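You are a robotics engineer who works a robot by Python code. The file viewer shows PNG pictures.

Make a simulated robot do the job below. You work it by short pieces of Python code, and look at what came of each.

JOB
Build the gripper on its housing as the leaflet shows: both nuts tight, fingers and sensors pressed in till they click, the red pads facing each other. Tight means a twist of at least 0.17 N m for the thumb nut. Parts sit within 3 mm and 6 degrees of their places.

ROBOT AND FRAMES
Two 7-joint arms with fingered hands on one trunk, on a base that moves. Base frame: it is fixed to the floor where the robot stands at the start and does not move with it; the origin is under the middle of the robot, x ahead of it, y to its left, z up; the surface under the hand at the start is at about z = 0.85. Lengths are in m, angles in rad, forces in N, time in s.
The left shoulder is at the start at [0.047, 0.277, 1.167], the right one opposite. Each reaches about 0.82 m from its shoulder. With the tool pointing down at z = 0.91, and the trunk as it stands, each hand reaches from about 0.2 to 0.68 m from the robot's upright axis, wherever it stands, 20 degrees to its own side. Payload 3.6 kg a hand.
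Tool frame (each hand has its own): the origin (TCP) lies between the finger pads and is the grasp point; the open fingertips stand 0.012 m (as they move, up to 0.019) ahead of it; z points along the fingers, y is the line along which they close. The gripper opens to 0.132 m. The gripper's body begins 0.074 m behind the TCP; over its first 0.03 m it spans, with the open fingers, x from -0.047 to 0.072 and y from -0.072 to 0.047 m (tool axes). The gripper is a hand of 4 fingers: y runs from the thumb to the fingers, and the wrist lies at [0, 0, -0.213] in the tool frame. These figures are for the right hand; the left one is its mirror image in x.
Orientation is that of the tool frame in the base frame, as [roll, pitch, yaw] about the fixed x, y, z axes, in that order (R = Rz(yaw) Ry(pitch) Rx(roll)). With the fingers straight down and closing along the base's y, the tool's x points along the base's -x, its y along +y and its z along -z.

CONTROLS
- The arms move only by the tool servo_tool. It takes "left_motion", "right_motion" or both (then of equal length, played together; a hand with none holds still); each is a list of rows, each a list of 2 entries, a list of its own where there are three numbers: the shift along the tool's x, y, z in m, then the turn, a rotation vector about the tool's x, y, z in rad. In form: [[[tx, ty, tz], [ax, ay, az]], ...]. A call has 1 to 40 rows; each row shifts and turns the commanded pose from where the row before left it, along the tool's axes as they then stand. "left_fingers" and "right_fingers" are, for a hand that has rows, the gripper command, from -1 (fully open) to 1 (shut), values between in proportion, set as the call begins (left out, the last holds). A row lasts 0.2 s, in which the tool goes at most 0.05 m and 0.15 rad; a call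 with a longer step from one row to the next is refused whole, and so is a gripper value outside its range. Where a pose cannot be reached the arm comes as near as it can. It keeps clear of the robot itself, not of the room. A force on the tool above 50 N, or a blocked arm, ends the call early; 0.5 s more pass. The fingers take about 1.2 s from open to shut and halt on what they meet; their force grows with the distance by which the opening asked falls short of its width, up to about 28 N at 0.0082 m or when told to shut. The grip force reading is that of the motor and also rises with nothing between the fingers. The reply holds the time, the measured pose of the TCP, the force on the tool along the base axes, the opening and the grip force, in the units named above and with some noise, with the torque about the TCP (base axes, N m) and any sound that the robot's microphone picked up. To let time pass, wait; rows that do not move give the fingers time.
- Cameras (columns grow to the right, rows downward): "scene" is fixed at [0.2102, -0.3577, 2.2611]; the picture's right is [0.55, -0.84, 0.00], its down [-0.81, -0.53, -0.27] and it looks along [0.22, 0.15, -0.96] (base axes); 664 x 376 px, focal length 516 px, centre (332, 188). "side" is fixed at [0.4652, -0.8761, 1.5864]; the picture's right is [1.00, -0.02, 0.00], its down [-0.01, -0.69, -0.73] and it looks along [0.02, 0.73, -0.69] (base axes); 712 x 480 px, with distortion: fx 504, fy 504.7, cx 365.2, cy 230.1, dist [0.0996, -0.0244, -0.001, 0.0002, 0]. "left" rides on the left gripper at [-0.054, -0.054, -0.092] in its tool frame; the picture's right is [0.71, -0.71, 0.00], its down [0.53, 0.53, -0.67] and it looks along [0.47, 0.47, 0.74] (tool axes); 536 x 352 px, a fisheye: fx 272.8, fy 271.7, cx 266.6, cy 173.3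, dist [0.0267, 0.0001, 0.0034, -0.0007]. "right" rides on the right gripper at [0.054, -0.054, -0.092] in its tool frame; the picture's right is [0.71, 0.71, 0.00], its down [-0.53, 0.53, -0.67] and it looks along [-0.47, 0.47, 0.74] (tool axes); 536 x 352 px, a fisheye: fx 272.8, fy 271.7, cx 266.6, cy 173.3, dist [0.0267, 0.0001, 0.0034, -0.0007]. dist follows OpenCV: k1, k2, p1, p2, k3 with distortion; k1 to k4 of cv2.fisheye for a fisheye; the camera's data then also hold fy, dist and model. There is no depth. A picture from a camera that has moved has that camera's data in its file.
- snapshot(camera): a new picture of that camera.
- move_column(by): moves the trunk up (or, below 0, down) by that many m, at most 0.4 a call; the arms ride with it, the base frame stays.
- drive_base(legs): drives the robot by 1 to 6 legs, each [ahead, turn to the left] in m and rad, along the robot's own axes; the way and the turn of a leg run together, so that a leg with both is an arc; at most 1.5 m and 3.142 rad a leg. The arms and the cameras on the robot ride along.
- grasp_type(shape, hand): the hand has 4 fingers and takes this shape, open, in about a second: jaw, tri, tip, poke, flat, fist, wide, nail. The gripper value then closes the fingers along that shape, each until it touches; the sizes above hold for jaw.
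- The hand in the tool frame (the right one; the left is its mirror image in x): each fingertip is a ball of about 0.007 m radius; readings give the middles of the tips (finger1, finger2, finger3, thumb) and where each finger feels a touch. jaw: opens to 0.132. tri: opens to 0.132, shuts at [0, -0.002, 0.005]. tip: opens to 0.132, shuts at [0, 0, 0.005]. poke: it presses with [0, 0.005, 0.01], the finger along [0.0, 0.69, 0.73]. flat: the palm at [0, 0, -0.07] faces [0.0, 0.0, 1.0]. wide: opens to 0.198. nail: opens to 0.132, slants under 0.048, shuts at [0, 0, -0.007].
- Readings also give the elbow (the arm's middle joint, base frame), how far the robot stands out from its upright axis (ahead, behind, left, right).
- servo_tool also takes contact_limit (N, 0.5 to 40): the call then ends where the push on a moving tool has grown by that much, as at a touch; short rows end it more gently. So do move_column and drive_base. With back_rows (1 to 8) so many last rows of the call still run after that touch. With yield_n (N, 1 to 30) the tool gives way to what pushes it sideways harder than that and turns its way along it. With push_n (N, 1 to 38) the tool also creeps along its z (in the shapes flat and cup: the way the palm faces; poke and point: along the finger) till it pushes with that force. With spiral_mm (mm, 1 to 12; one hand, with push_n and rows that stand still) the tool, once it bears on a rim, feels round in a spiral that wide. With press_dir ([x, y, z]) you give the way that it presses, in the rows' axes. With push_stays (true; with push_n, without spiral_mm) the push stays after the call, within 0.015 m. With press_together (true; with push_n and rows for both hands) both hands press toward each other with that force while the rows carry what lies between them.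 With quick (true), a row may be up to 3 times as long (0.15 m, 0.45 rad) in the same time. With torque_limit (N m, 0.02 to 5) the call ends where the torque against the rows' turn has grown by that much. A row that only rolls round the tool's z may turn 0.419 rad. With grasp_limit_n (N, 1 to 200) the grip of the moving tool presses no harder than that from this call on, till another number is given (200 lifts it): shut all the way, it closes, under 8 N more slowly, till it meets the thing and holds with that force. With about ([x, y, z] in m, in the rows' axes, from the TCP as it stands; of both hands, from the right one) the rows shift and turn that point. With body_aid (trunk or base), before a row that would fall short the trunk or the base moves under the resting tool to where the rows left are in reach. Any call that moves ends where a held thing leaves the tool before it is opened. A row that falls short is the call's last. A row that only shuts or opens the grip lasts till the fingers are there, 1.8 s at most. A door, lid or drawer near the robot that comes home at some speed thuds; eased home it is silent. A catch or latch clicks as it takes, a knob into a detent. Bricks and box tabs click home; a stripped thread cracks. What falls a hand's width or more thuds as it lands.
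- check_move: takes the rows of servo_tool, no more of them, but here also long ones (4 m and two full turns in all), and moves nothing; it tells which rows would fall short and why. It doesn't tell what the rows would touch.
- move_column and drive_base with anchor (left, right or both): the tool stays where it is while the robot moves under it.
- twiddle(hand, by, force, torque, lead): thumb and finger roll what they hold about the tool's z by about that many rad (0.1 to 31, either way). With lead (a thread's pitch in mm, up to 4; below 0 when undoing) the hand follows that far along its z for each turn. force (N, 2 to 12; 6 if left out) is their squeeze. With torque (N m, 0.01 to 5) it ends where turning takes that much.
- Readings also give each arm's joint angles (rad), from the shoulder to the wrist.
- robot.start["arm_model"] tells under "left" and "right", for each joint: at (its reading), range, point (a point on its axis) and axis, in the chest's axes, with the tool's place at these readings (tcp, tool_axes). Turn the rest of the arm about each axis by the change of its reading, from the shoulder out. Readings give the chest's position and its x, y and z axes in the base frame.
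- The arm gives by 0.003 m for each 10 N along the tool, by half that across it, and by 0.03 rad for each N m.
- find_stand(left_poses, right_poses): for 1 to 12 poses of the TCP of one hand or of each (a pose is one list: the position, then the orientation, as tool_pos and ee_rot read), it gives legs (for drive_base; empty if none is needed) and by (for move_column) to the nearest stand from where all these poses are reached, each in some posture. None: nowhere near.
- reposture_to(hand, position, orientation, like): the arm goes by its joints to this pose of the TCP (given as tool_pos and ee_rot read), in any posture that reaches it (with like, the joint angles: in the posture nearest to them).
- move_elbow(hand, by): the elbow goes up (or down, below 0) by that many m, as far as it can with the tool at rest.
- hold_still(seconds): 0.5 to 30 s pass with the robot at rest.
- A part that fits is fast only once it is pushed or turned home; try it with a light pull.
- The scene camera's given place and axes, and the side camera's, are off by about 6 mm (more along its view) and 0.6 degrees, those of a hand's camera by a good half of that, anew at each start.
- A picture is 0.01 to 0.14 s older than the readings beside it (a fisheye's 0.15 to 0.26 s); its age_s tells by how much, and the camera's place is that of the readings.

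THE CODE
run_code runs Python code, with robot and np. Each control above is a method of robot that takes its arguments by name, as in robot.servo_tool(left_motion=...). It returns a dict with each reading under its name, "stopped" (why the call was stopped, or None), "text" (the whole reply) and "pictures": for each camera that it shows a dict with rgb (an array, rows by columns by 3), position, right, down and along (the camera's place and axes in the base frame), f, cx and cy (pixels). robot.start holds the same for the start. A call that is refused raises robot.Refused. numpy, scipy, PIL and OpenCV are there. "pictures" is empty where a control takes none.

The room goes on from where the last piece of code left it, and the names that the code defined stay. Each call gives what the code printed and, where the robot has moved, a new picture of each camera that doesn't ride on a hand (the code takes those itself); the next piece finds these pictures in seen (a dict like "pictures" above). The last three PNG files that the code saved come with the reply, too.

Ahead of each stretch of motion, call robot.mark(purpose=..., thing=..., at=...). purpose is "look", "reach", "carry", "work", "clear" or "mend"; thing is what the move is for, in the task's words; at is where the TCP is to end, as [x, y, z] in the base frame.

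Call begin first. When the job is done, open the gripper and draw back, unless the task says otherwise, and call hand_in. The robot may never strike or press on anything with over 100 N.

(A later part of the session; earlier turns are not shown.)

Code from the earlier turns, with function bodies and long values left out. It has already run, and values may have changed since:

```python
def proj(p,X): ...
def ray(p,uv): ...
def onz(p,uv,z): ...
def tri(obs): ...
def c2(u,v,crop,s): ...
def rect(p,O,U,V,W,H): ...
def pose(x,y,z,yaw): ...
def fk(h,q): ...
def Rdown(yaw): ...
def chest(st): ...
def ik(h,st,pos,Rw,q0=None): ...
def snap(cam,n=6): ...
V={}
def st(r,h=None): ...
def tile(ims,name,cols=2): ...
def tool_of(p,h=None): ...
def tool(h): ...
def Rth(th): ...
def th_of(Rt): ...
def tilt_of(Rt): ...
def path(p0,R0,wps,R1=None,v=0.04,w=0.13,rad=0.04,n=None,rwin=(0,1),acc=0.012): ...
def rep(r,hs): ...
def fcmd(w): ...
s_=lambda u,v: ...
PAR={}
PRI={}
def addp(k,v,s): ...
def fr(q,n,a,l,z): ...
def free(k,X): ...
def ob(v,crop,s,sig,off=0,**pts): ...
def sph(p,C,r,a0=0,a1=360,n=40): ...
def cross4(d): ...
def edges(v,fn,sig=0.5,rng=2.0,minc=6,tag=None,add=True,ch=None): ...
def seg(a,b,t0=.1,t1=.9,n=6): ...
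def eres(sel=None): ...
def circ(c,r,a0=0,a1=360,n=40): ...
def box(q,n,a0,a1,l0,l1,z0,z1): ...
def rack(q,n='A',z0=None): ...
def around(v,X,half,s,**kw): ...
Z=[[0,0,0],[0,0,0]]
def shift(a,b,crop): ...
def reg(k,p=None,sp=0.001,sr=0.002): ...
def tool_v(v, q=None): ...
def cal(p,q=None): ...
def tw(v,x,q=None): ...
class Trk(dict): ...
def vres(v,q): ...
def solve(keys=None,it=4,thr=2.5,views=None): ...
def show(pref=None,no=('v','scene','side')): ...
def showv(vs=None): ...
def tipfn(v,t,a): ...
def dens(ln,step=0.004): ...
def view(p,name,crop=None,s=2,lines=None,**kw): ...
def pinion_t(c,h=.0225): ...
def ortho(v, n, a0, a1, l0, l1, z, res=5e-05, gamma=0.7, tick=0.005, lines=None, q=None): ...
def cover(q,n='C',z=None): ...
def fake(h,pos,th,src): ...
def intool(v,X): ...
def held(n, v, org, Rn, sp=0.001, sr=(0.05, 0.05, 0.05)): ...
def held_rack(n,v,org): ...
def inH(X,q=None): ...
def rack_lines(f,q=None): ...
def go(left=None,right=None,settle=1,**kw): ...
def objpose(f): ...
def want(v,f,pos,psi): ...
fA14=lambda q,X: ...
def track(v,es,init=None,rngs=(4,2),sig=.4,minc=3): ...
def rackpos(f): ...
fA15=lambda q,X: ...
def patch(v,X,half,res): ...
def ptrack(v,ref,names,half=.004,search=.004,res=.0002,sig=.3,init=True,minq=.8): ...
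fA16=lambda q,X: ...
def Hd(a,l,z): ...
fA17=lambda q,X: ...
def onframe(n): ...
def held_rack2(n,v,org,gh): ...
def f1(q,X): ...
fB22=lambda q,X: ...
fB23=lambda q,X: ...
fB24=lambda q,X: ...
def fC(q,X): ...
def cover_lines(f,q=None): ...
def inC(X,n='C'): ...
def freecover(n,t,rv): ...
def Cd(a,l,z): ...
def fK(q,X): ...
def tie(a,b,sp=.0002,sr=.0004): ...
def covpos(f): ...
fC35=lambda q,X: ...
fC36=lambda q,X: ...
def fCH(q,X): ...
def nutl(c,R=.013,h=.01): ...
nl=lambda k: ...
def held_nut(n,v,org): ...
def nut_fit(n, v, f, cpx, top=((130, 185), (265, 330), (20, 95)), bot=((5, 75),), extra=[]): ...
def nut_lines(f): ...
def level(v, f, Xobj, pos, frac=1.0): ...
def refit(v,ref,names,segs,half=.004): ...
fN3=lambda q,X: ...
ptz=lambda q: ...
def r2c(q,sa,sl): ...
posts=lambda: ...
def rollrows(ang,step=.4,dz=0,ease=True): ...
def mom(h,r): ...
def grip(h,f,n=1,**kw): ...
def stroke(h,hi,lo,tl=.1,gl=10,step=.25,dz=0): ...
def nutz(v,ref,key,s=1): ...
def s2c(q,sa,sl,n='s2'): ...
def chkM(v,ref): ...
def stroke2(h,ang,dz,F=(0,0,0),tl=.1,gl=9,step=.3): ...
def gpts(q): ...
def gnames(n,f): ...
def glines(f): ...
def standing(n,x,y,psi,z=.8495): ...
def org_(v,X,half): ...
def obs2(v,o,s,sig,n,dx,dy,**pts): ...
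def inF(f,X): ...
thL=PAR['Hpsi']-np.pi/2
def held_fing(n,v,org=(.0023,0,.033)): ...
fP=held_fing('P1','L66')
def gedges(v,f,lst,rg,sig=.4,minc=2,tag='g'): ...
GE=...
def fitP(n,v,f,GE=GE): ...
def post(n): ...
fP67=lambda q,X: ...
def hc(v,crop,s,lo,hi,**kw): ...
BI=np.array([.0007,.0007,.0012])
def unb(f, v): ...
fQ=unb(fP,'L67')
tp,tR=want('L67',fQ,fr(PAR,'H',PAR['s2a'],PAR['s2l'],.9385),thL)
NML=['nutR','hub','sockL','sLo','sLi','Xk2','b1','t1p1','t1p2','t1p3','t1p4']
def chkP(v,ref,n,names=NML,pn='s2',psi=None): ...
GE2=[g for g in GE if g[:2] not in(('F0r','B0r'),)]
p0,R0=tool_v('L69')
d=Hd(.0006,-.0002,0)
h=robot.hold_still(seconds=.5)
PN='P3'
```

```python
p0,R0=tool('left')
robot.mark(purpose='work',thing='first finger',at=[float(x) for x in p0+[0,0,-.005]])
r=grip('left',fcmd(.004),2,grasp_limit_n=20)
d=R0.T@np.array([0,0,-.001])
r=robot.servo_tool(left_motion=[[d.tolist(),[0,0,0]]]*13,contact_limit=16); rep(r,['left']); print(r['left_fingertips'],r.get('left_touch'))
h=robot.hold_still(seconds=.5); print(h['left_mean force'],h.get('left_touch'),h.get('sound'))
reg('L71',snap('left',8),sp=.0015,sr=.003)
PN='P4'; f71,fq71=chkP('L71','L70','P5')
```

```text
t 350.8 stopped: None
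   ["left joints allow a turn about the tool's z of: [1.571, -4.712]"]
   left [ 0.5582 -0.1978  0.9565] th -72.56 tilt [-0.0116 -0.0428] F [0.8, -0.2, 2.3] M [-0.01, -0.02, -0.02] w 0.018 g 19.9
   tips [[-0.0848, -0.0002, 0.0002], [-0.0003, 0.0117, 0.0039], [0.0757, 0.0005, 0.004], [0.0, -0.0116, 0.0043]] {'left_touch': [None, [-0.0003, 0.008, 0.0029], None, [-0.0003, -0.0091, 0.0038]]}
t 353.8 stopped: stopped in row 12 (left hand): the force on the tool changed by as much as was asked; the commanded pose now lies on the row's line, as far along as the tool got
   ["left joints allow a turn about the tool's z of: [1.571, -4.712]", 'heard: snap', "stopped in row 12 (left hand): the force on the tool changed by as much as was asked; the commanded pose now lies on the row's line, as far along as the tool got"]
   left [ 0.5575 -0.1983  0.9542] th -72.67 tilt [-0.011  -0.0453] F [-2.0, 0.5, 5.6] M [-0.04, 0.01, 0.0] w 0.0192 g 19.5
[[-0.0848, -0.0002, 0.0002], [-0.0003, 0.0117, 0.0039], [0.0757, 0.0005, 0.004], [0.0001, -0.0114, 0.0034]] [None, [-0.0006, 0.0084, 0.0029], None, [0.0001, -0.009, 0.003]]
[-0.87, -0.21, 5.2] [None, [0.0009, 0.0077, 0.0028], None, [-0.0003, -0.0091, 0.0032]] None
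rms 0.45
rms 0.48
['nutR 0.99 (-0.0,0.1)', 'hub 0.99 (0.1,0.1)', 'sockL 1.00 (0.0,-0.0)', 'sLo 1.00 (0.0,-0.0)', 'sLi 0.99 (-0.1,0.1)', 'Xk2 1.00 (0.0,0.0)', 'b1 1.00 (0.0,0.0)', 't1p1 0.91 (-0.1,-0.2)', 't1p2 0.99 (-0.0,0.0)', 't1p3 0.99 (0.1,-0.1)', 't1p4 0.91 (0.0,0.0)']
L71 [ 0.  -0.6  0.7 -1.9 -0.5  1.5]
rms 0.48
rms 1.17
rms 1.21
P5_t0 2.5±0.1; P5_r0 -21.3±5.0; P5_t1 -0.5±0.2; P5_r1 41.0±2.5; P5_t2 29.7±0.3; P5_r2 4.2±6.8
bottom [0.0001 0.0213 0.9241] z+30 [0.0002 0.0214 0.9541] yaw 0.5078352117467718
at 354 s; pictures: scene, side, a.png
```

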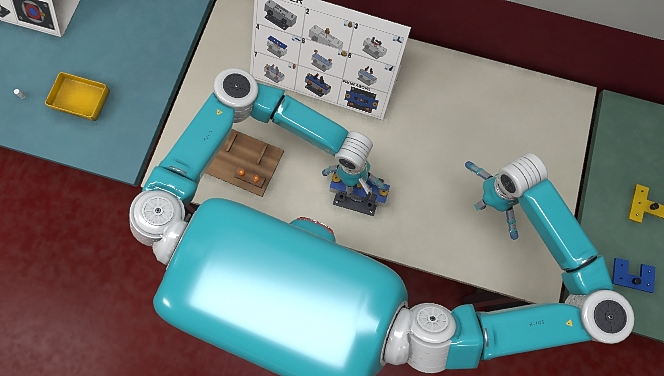

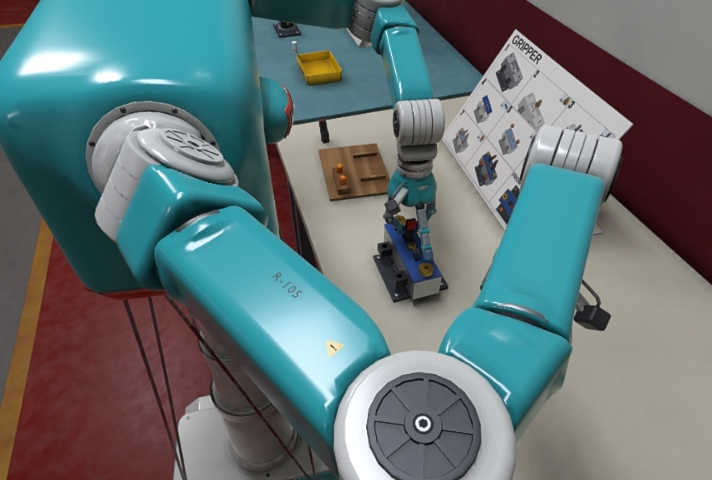

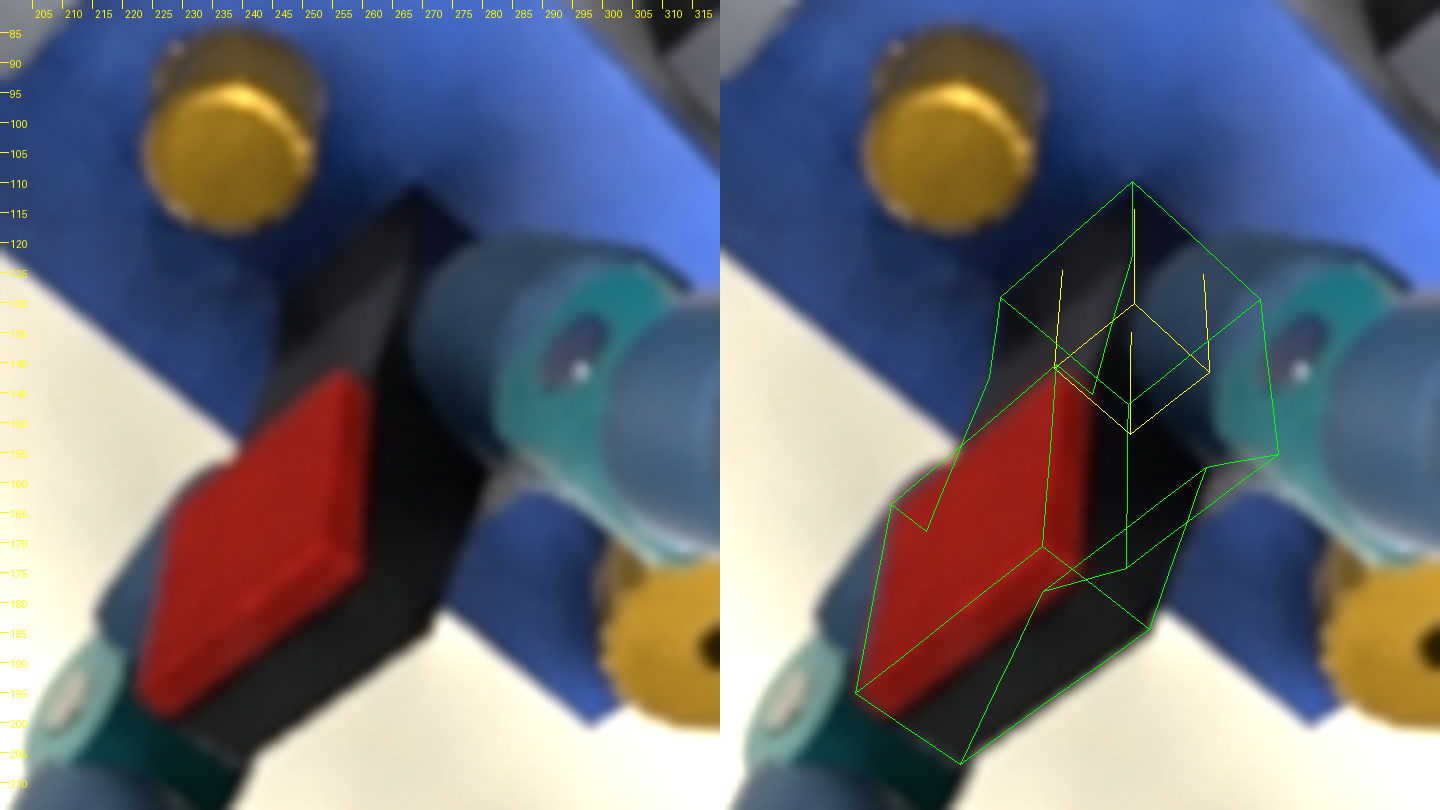

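```python
p0,R0=tool('left'); d=R0.T@np.array([0,0,.0007])
r=robot.servo_tool(left_motion=[[d.tolist(),[0,0,0]]]*5+[Z]*3,contact_limit=9); rep(r,['left']); print(r.get('left_mean force'),r.get('left_touch'))
h=robot.hold_still(seconds=.5); print(h['left_mean force'])
reg('L72',snap('left',8),sp=.0015,sr=.003)
PN='P5'; f72,fq72=chkP('L72','L71','P6')
```

```text
t 356.0 stopped: None
   ["left joints allow a turn about the tool's z of: [1.571, -4.712]"]
   left [ 0.5586 -0.1969  0.9539] th -72.58 tilt [-0.0106 -0.0481] F [-1.0, 0.1, -1.6] M [0.01, 0.03, 0.0] w 0.019 g 20.0
[-1.76, -0.88, -0.09] [None, [-0.0003, 0.0085, 0.0034], None, [-0.0005, -0.009, 0.0039]]
[-1.24, -0.4, -0.73]
rms 0.54
rms 0.51
['nutR 0.99 (0.0,-0.1)', 'hub 0.99 (0.1,-0.1)', 'sockL 1.00 (-0.1,0.0)', 'sLo 1.00 (0.0,0.0)', 'sLi 0.99 (0.1,-0.2)', 'Xk2 1.00 (-0.0,-0.0)', 'b1 1.00 (-0.0,-0.0)', 't1p1 0.97 (-0.0,0.2)', 't1p2 0.99 (0.0,-0.1)', 't1p3 0.99 (-0.1,0.1)', 't1p4 0.99 (-0.0,0.0)']
L72 [-1.1 -1.2  2.   1.5  1.   0.2]
rms 0.51
rms 1.15
rms 1.16
P6_t0 2.4±0.1; P6_r0 -16.5±5.1; P6_t1 -0.8±0.2; P6_r1 42.8±2.5; P6_t2 29.8±0.3; P6_r2 2.9±7.1
bottom [0.0002 0.0216 0.9248] z+30 [0.0005 0.0216 0.9548] yaw 0.6080389090014241
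at 357 s; pictures: scene, side, a.png
```

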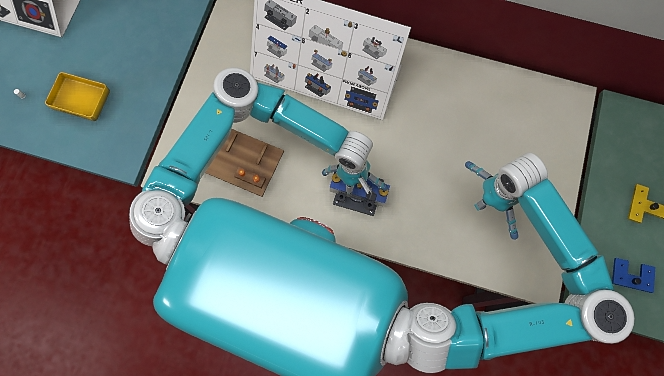

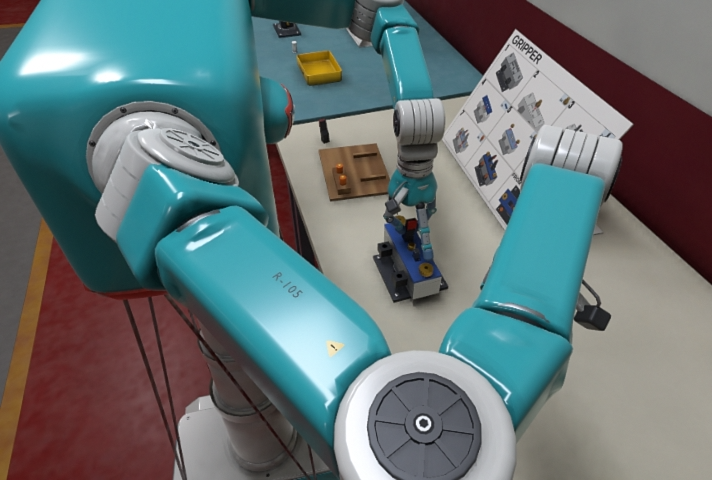

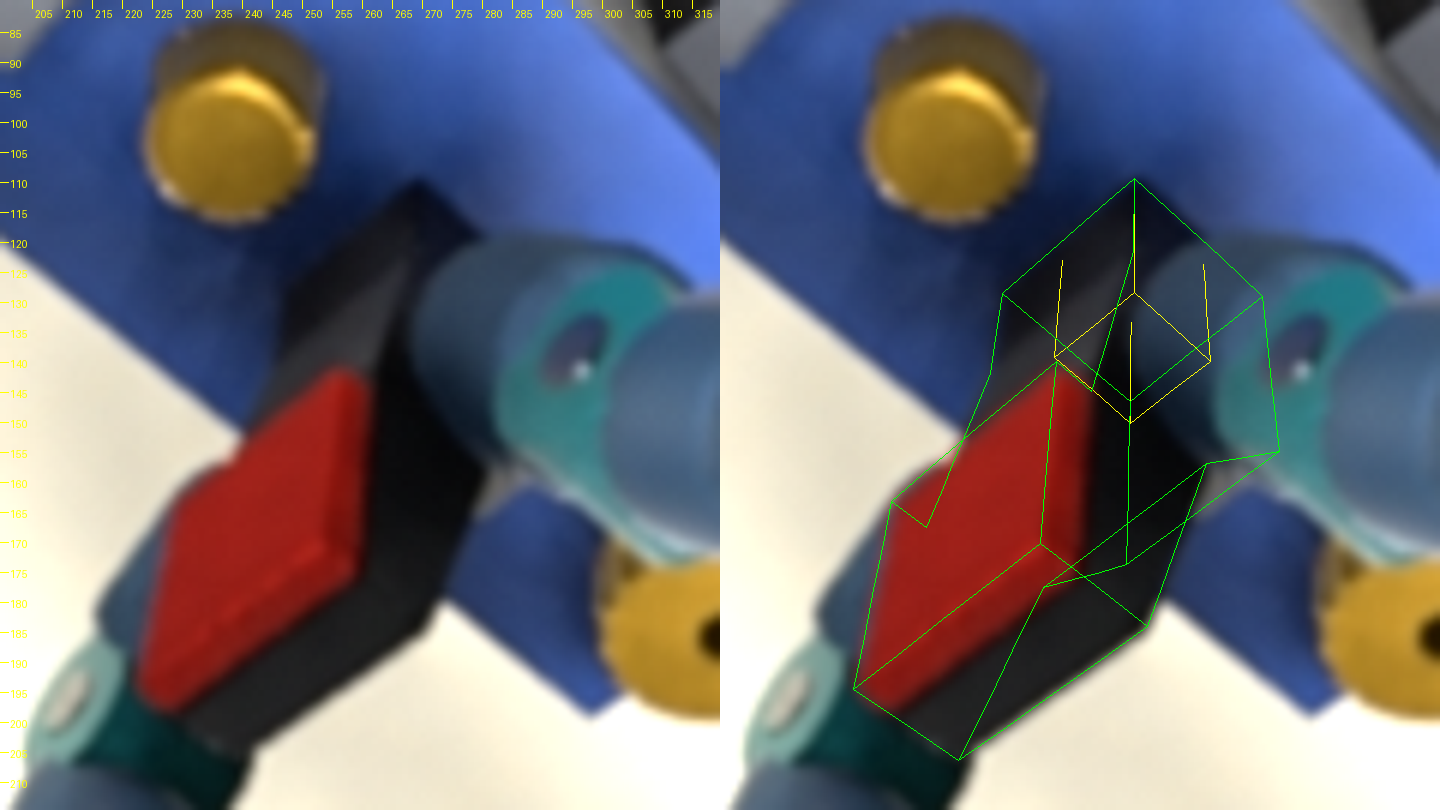

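```python
r=robot.servo_tool(left_motion=[[d.tolist(),[0,0,0]]]*3+[Z]*4); rep(r,['left']); print(r.get('left_mean force'),r.get('left_touch'))
reg('L73',snap('left',8),sp=.0015,sr=.003)
PN='P6'; f73,fq73=chkP('L73','L72','P7')
```

```text
t 358.0 stopped: None
   ["left joints allow a turn about the tool's z of: [1.571, -4.712]"]
   left [ 0.5574 -0.1973  0.9553] th -72.61 tilt [-0.0118 -0.0443] F [-1.8, -1.2, -5.2] M [-0.02, 0.04, 0.04] w 0.0184 g 19.6
[-2.36, -1.25, -4.85] [None, [0.0007, 0.0077, 0.0034], None, [0.0001, -0.0085, 0.0039]]
rms 0.54
rms 0.47
['nutR 1.00 (-0.0,0.0)', 'hub 0.99 (0.1,-0.1)', 'sockL 1.00 (0.0,0.0)', 'sLo 1.00 (-0.0,-0.0)', 'sLi 1.00 (-0.0,0.0)', 'Xk2 1.00 (-0.1,0.0)', 'b1 1.00 (0.1,0.1)', 't1p1 0.87 (-0.0,-0.2)', 't1p2 0.99 (-0.0,-0.1)', 't1p3 0.99 (0.0,0.0)', 't1p4 0.94 (-0.1,0.1)']
L73 [-0.1 -0.6  1.8 -2.8 -0.7  0.8]
rms 0.47
rms 1.21
rms 1.19
P7_t0 2.2±0.1; P7_r0 -27.8±5.1; P7_t1 -0.9±0.2; P7_r1 41.1±2.5; P7_t2 30.2±0.3; P7_r2 4.1±6.9
bottom [-0.0001  0.0219  0.9256] z+30 [-0.0002  0.0219  0.9556] yaw 0.5604900530772816
at 358 s; pictures: scene, side, a.png
```

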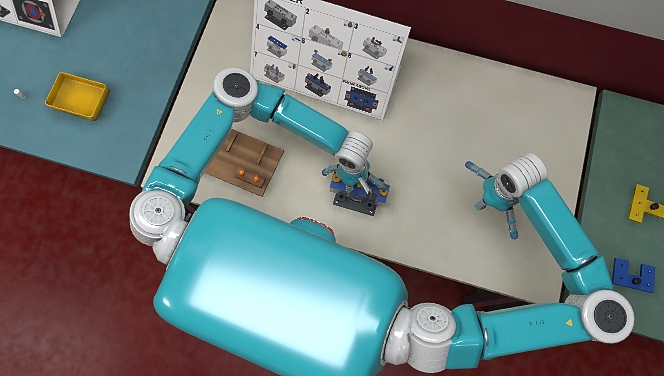

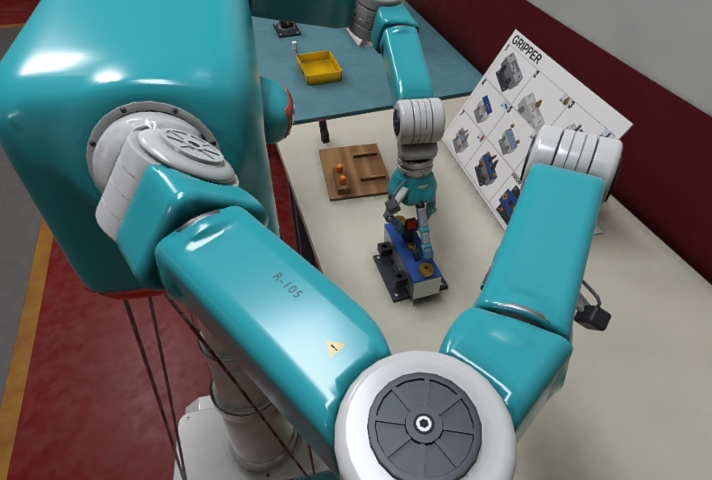

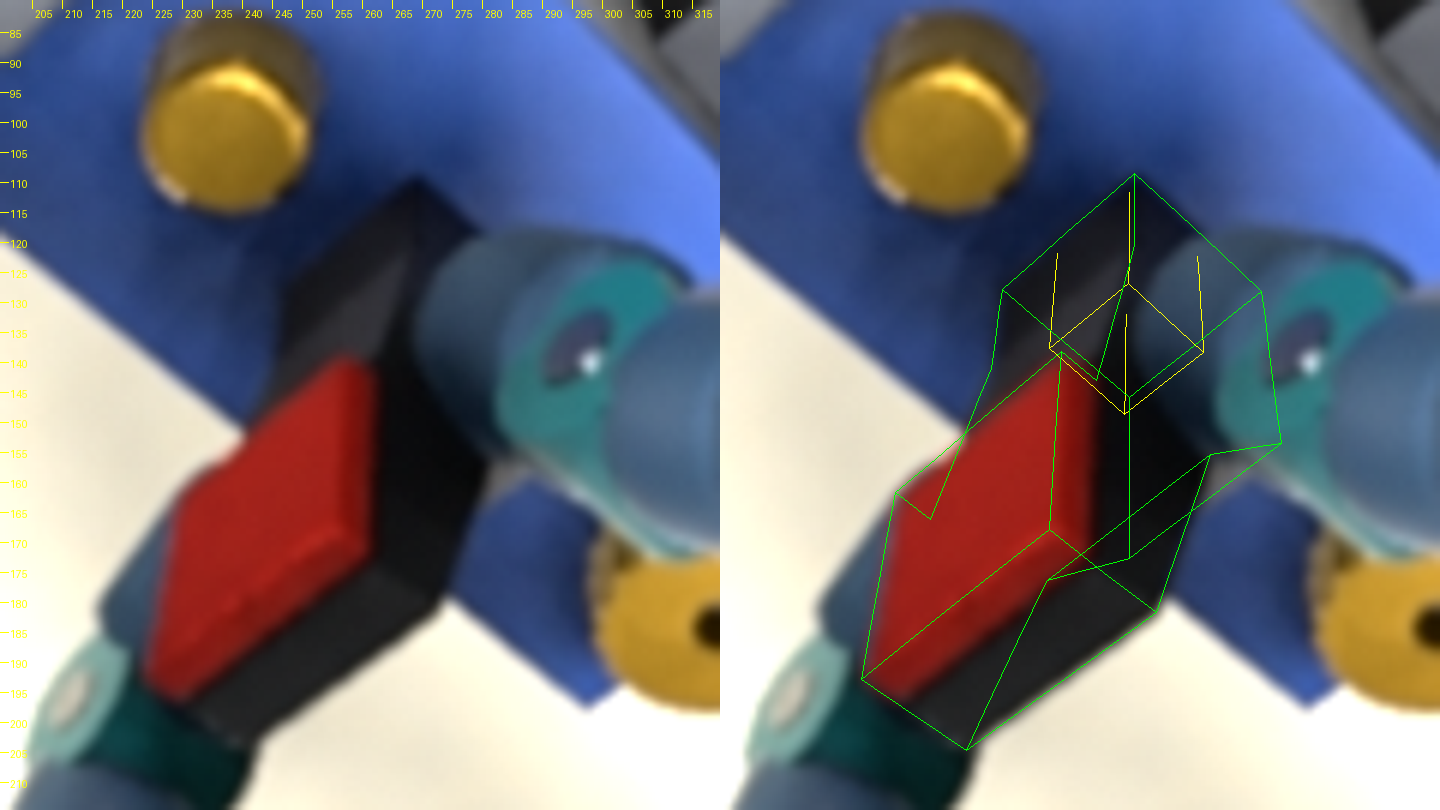

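```python
p0,R0=tool_v('L73'); d1=Hd(-.0005,0,-.003); d2=d1+Hd(0,.005,0)
robot.mark(purpose='mend',thing='racks',at=[float(x) for x in p0+d2])
r=go(left=dict(wps=[d1,d2],rel=True,view='L73',v=.0012,rad=.001),settle=3,contact_limit=12); print(r.get('left_mean force'))
h=robot.hold_still(seconds=.5); print(h['left_mean force'])
reg('L74',snap('left',8),sp=.0015,sr=.003)
NML=['nutR','sockL','sLo','sLi','Xk2','b1','hub']
PN='P7'; f74,fq74=chkP('L74','L73','P8',names=NML)
view(cal(V['L74']),'b.png',(130,0,430,220),4.5,gamma=.55,lines=cover_lines(fCH)+[(l,(255,255,0)) for l in post('t1')])
```

```text
t 360.8 stopped: None
   ["left joints allow a turn about the tool's z of: [1.571, -4.712]"]
   left [ 0.5563 -0.194   0.9538] th -72.62 tilt [-0.0111 -0.045 ] F [0.3, -1.0, 1.3] M [-0.01, 0.0, 0.0] w 0.0183 g 20.2
[-0.68, -0.47, 1.07]
[-0.43, -0.85, 1.15]
rms 0.71
rms 0.77
['nutR 0.99 (-0.1,0.1)', 'sockL 0.99 (-0.2,0.2)', 'sLo 1.00 (-0.0,-0.0)', 'sLi 1.00 (0.0,0.0)', 'Xk2 1.00 (0.1,-0.0)', 'b1 0.99 (-0.1,-0.3)', 'hub 0.98 (0.2,-0.2)']
L74 [-0.4 -0.5  2.  -0.6 -1.5  1.5]
rms 0.77
rms 1.30
rms 1.27
P8_t0 2.0±0.2; P8_r0 -29.1±4.9; P8_t1 -0.7±0.2; P8_r1 31.0±2.6; P8_t2 29.9±0.3; P8_r2 2.6±6.9
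bottom [-0.0001  0.0254  0.9246] z+30 [-0.0003  0.0257  0.9546] yaw 0.6734915372866968
at 361 s; pictures: scene, side, a.png, b.png
```

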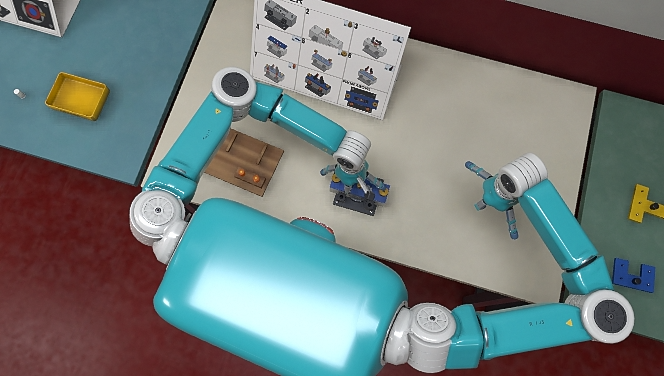

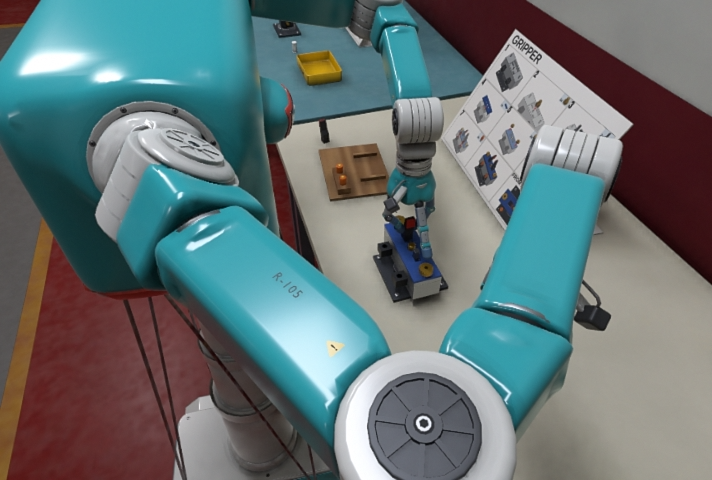

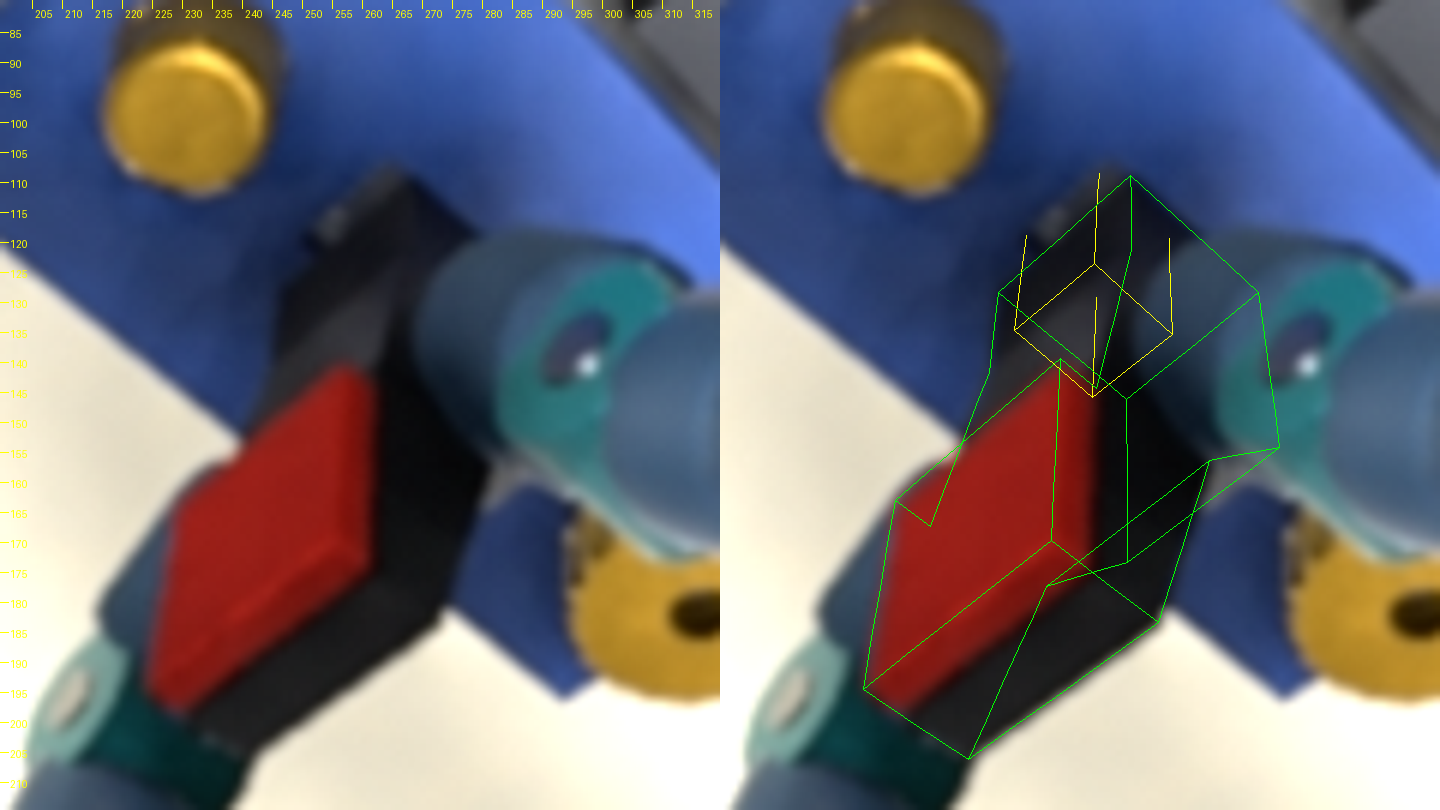

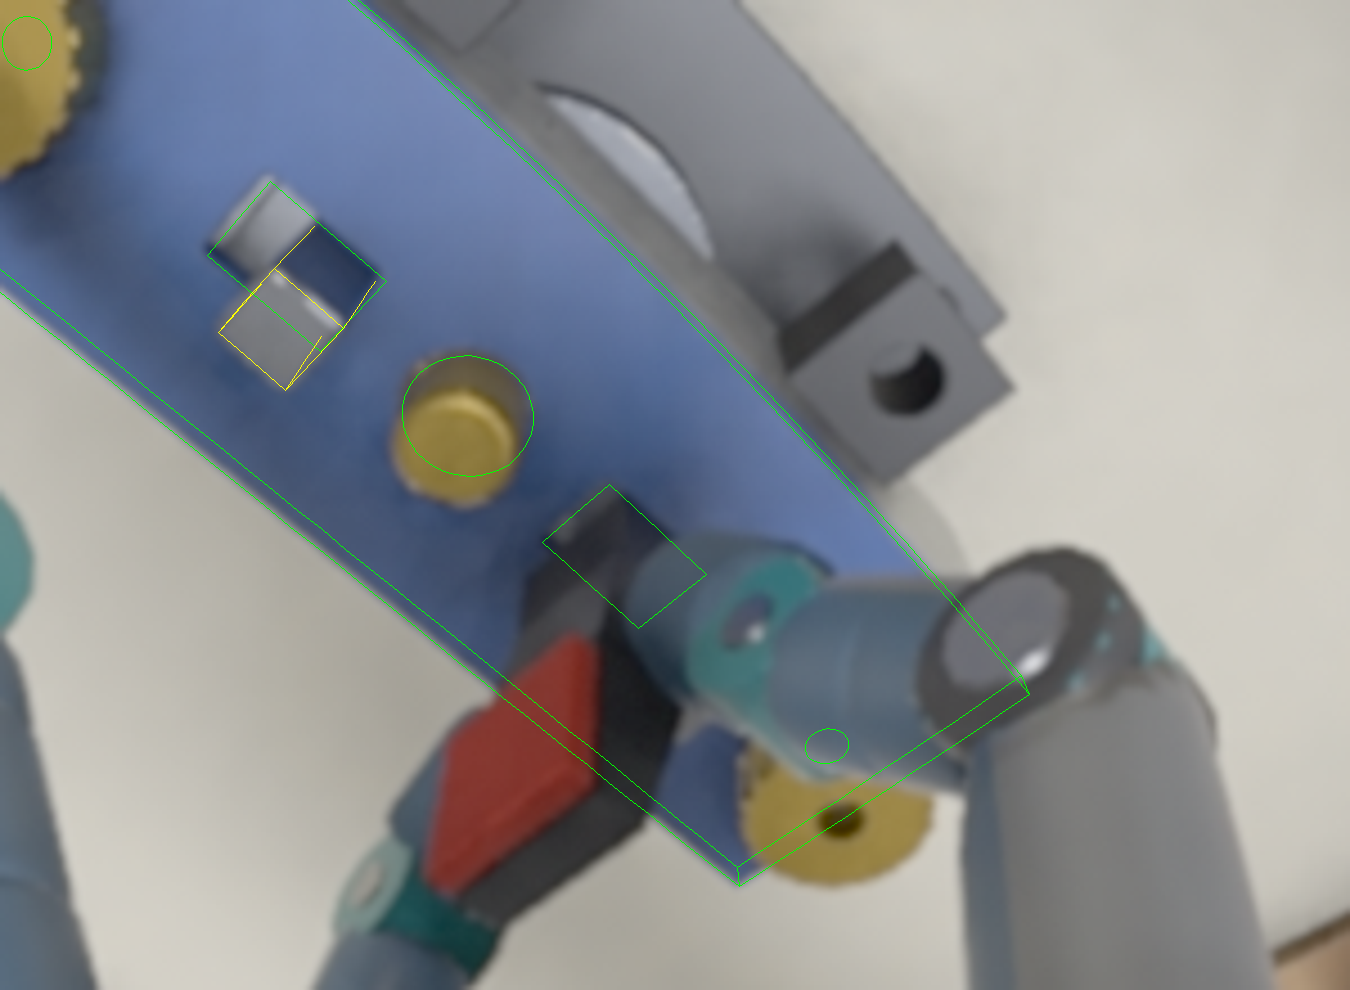

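```python
# leaflet plane from its bottom edge and lean
print([ (v,np.round(proj(cal(V[v]),np.array([.79,-.10,.885]))[0])) for v in V if V[v]['cam']=='left' and np.linalg.norm(V[v]['position']-[.79,-.10,.885])<.32 and 0<proj(cal(V[v]),np.array([.79,-.10,.885]))[0][0]<536])
tile([view(cal(V['L62']),None,(405,200,515,310),7,gamma=.8,grid=10),view(cal(V['L65']),None,(0,20,160,220),4,gamma=.8,grid=10),view(cal(V['L50']),None,(0,170,110,290),6.5,gamma=.8,grid=10),view(cal(V['L46']),None,(0,175,110,295),6.5,gamma=.8,grid=10)],'a.png',2)
```

```text
[('L4', array([ 496., -306.])), ('L5', array([ 536., -343.])), ('L6', array([ 535., -343.])), ('L35', array([  7., 159.])), ('L42', array([ 316., -287.])), ('L43', array([ 303., -305.])), ('L44', array([ 304., -313.])), ('L45', array([ 309., -320.])), ('L47', array([ 511., -206.])), ('L52', array([ 10., 184.])), ('L59', array([  65., -252.])), ('L60', array([  53., -256.])), ('L61', array([  49., -261.])), ('L63', array([ 406., -309.])), ('L64', array([49., 56.])), ('L65', array([ 6., 87.])), ('L66', array([ 7., 88.]))]
at 361 s; pictures: a.png
```

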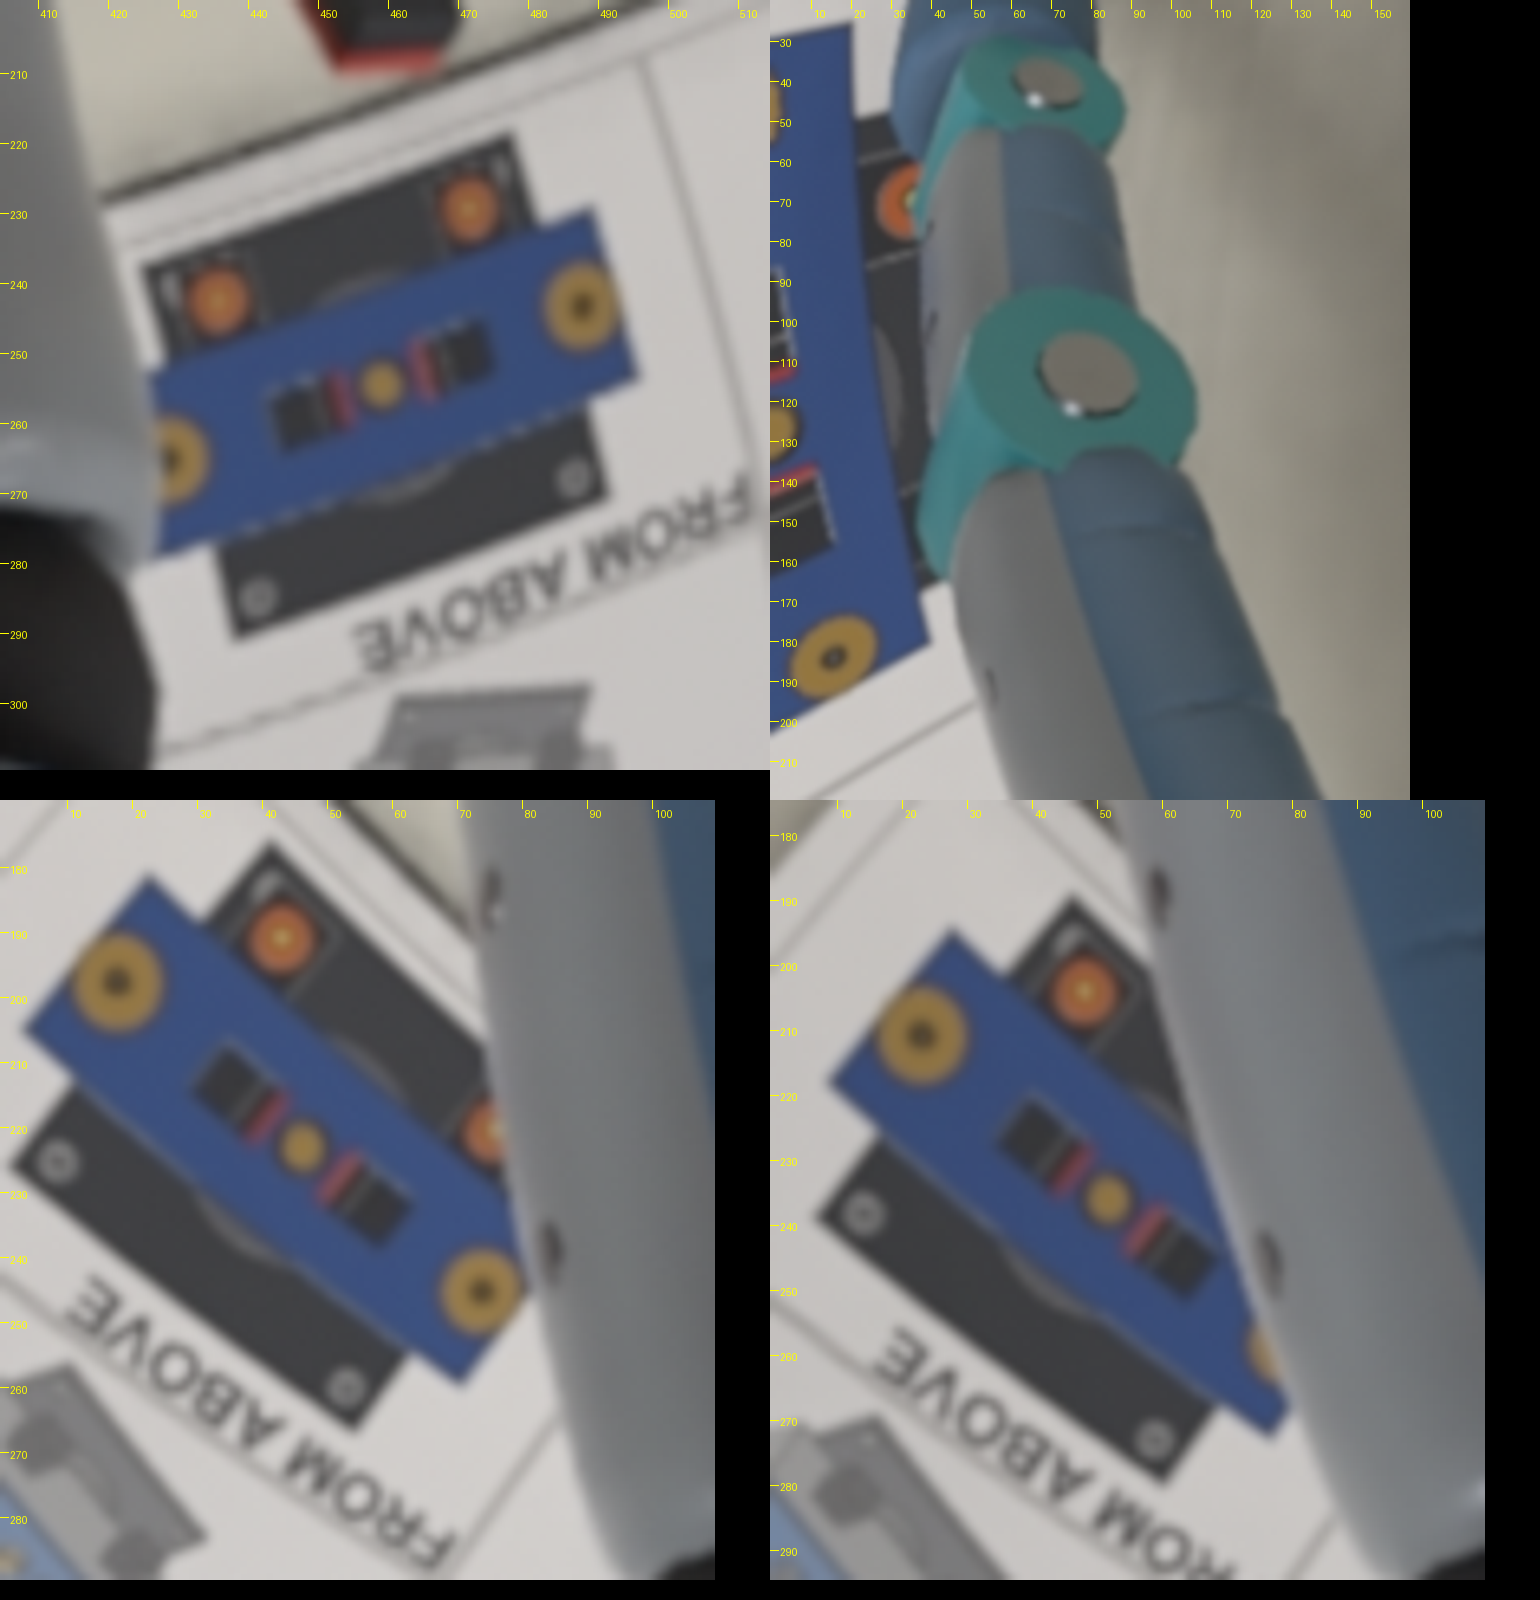

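```python
Xf2=np.array([.38,.25,.878]); c=[]
for v in V:
    if V[v]['cam'] in('left','right'):
        p=cal(V[v]); uv=proj(p,Xf2)[0]; d=np.linalg.norm(p['position']-Xf2)
        if 0<uv[0]<536 and 0<uv[1]<352 and d<.45: c.append((v,np.round(uv),round(d,3)))
print(c)
vs=[x[0] for x in sorted(c,key=lambda x:x[2])][:12]
tile([around(v,Xf2,50,4,gamma=.6) for v in vs],'a.png',4); print(vs)
```

```text
[('L0', array([255.,  88.]), np.float64(0.364)), ('L4', array([259., 309.]), np.float64(0.357)), ('L5', array([254., 334.]), np.float64(0.342)), ('L6', array([253., 334.]), np.float64(0.342)), ('L11', array([357., 259.]), np.float64(0.273)), ('L25', array([356., 260.]), np.float64(0.274)), ('L26', array([366., 296.]), np.float64(0.257)), ('L27', array([368., 297.]), np.float64(0.256)), ('L28', array([368., 297.]), np.float64(0.256)), ('L29', array([371., 295.]), np.float64(0.258)), ('L30', array([362., 298.]), np.float64(0.26)), ('L31', array([362., 297.]), np.float64(0.257)), ('L32', array([363., 296.]), np.float64(0.258)), ('L33', array([360., 284.]), np.float64(0.262)), ('L38', array([34., 80.]), np.float64(0.178)), ('L56', array([160., 198.]), np.float64(0.176)), ('L57', array([146., 227.]), np.float64(0.16)), ('L58', array([145., 227.]), np.float64(0.16))]
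['L57', 'L58', 'L56', 'L38', 'L27', 'L28', 'L26', 'L31', 'L29', 'L32', 'L30', 'L33']
at 361 s; pictures: a.png
```

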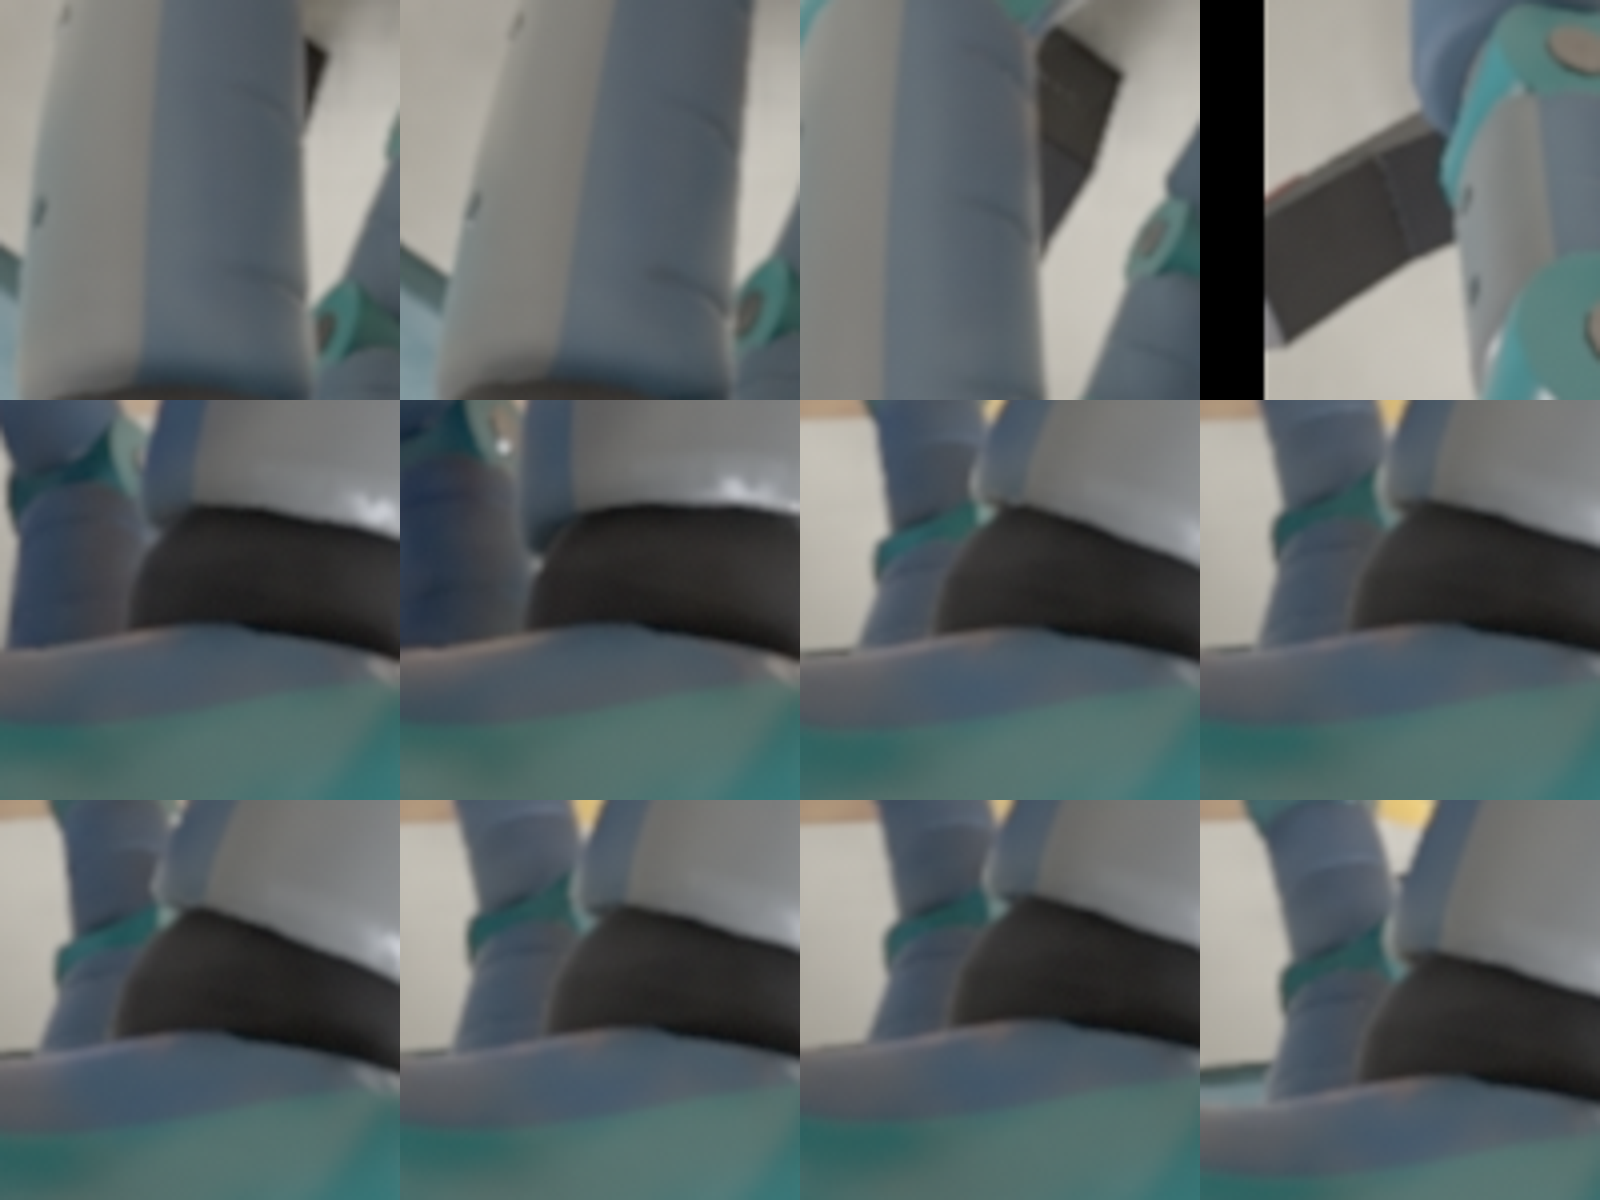

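```python
fG2=standing('J',.38,.247,np.radians(100))
obs2('L56',org_('L56',Xf2,50),4,.6,'J',800,0,B0r=(1057,26),B0l=(1123,73),B1l=(1093,168))
obs2('L38',org_('L38',Xf2,50),4,.8,'J',1200,0,B2r=(1379,153),B2l=(1415,258),B3l=(1287,345))
solve(keys=['Jx','Jy','Jpsi','Jz'],views=['L56','L38']); show('J'); print(np.degrees(PAR['Jpsi']))
tile([around(v,Xf2,h_,s_,gamma=.6,lines=glines(fG2)) for v,h_,s_ in (('L56',50,6),('L38',50,6),('L0',25,12),('L67',25,12))],'a.png',2)
```

```text
outlier L56 JB0r [-1.3 -2.3]
rms 0.94
Jx 382.7±0.7; Jy 246.0±0.6; Jpsi 2013.5±24.9; Jz 849.5±0.8
115.36478797354364
at 361 s; pictures: a.png
```

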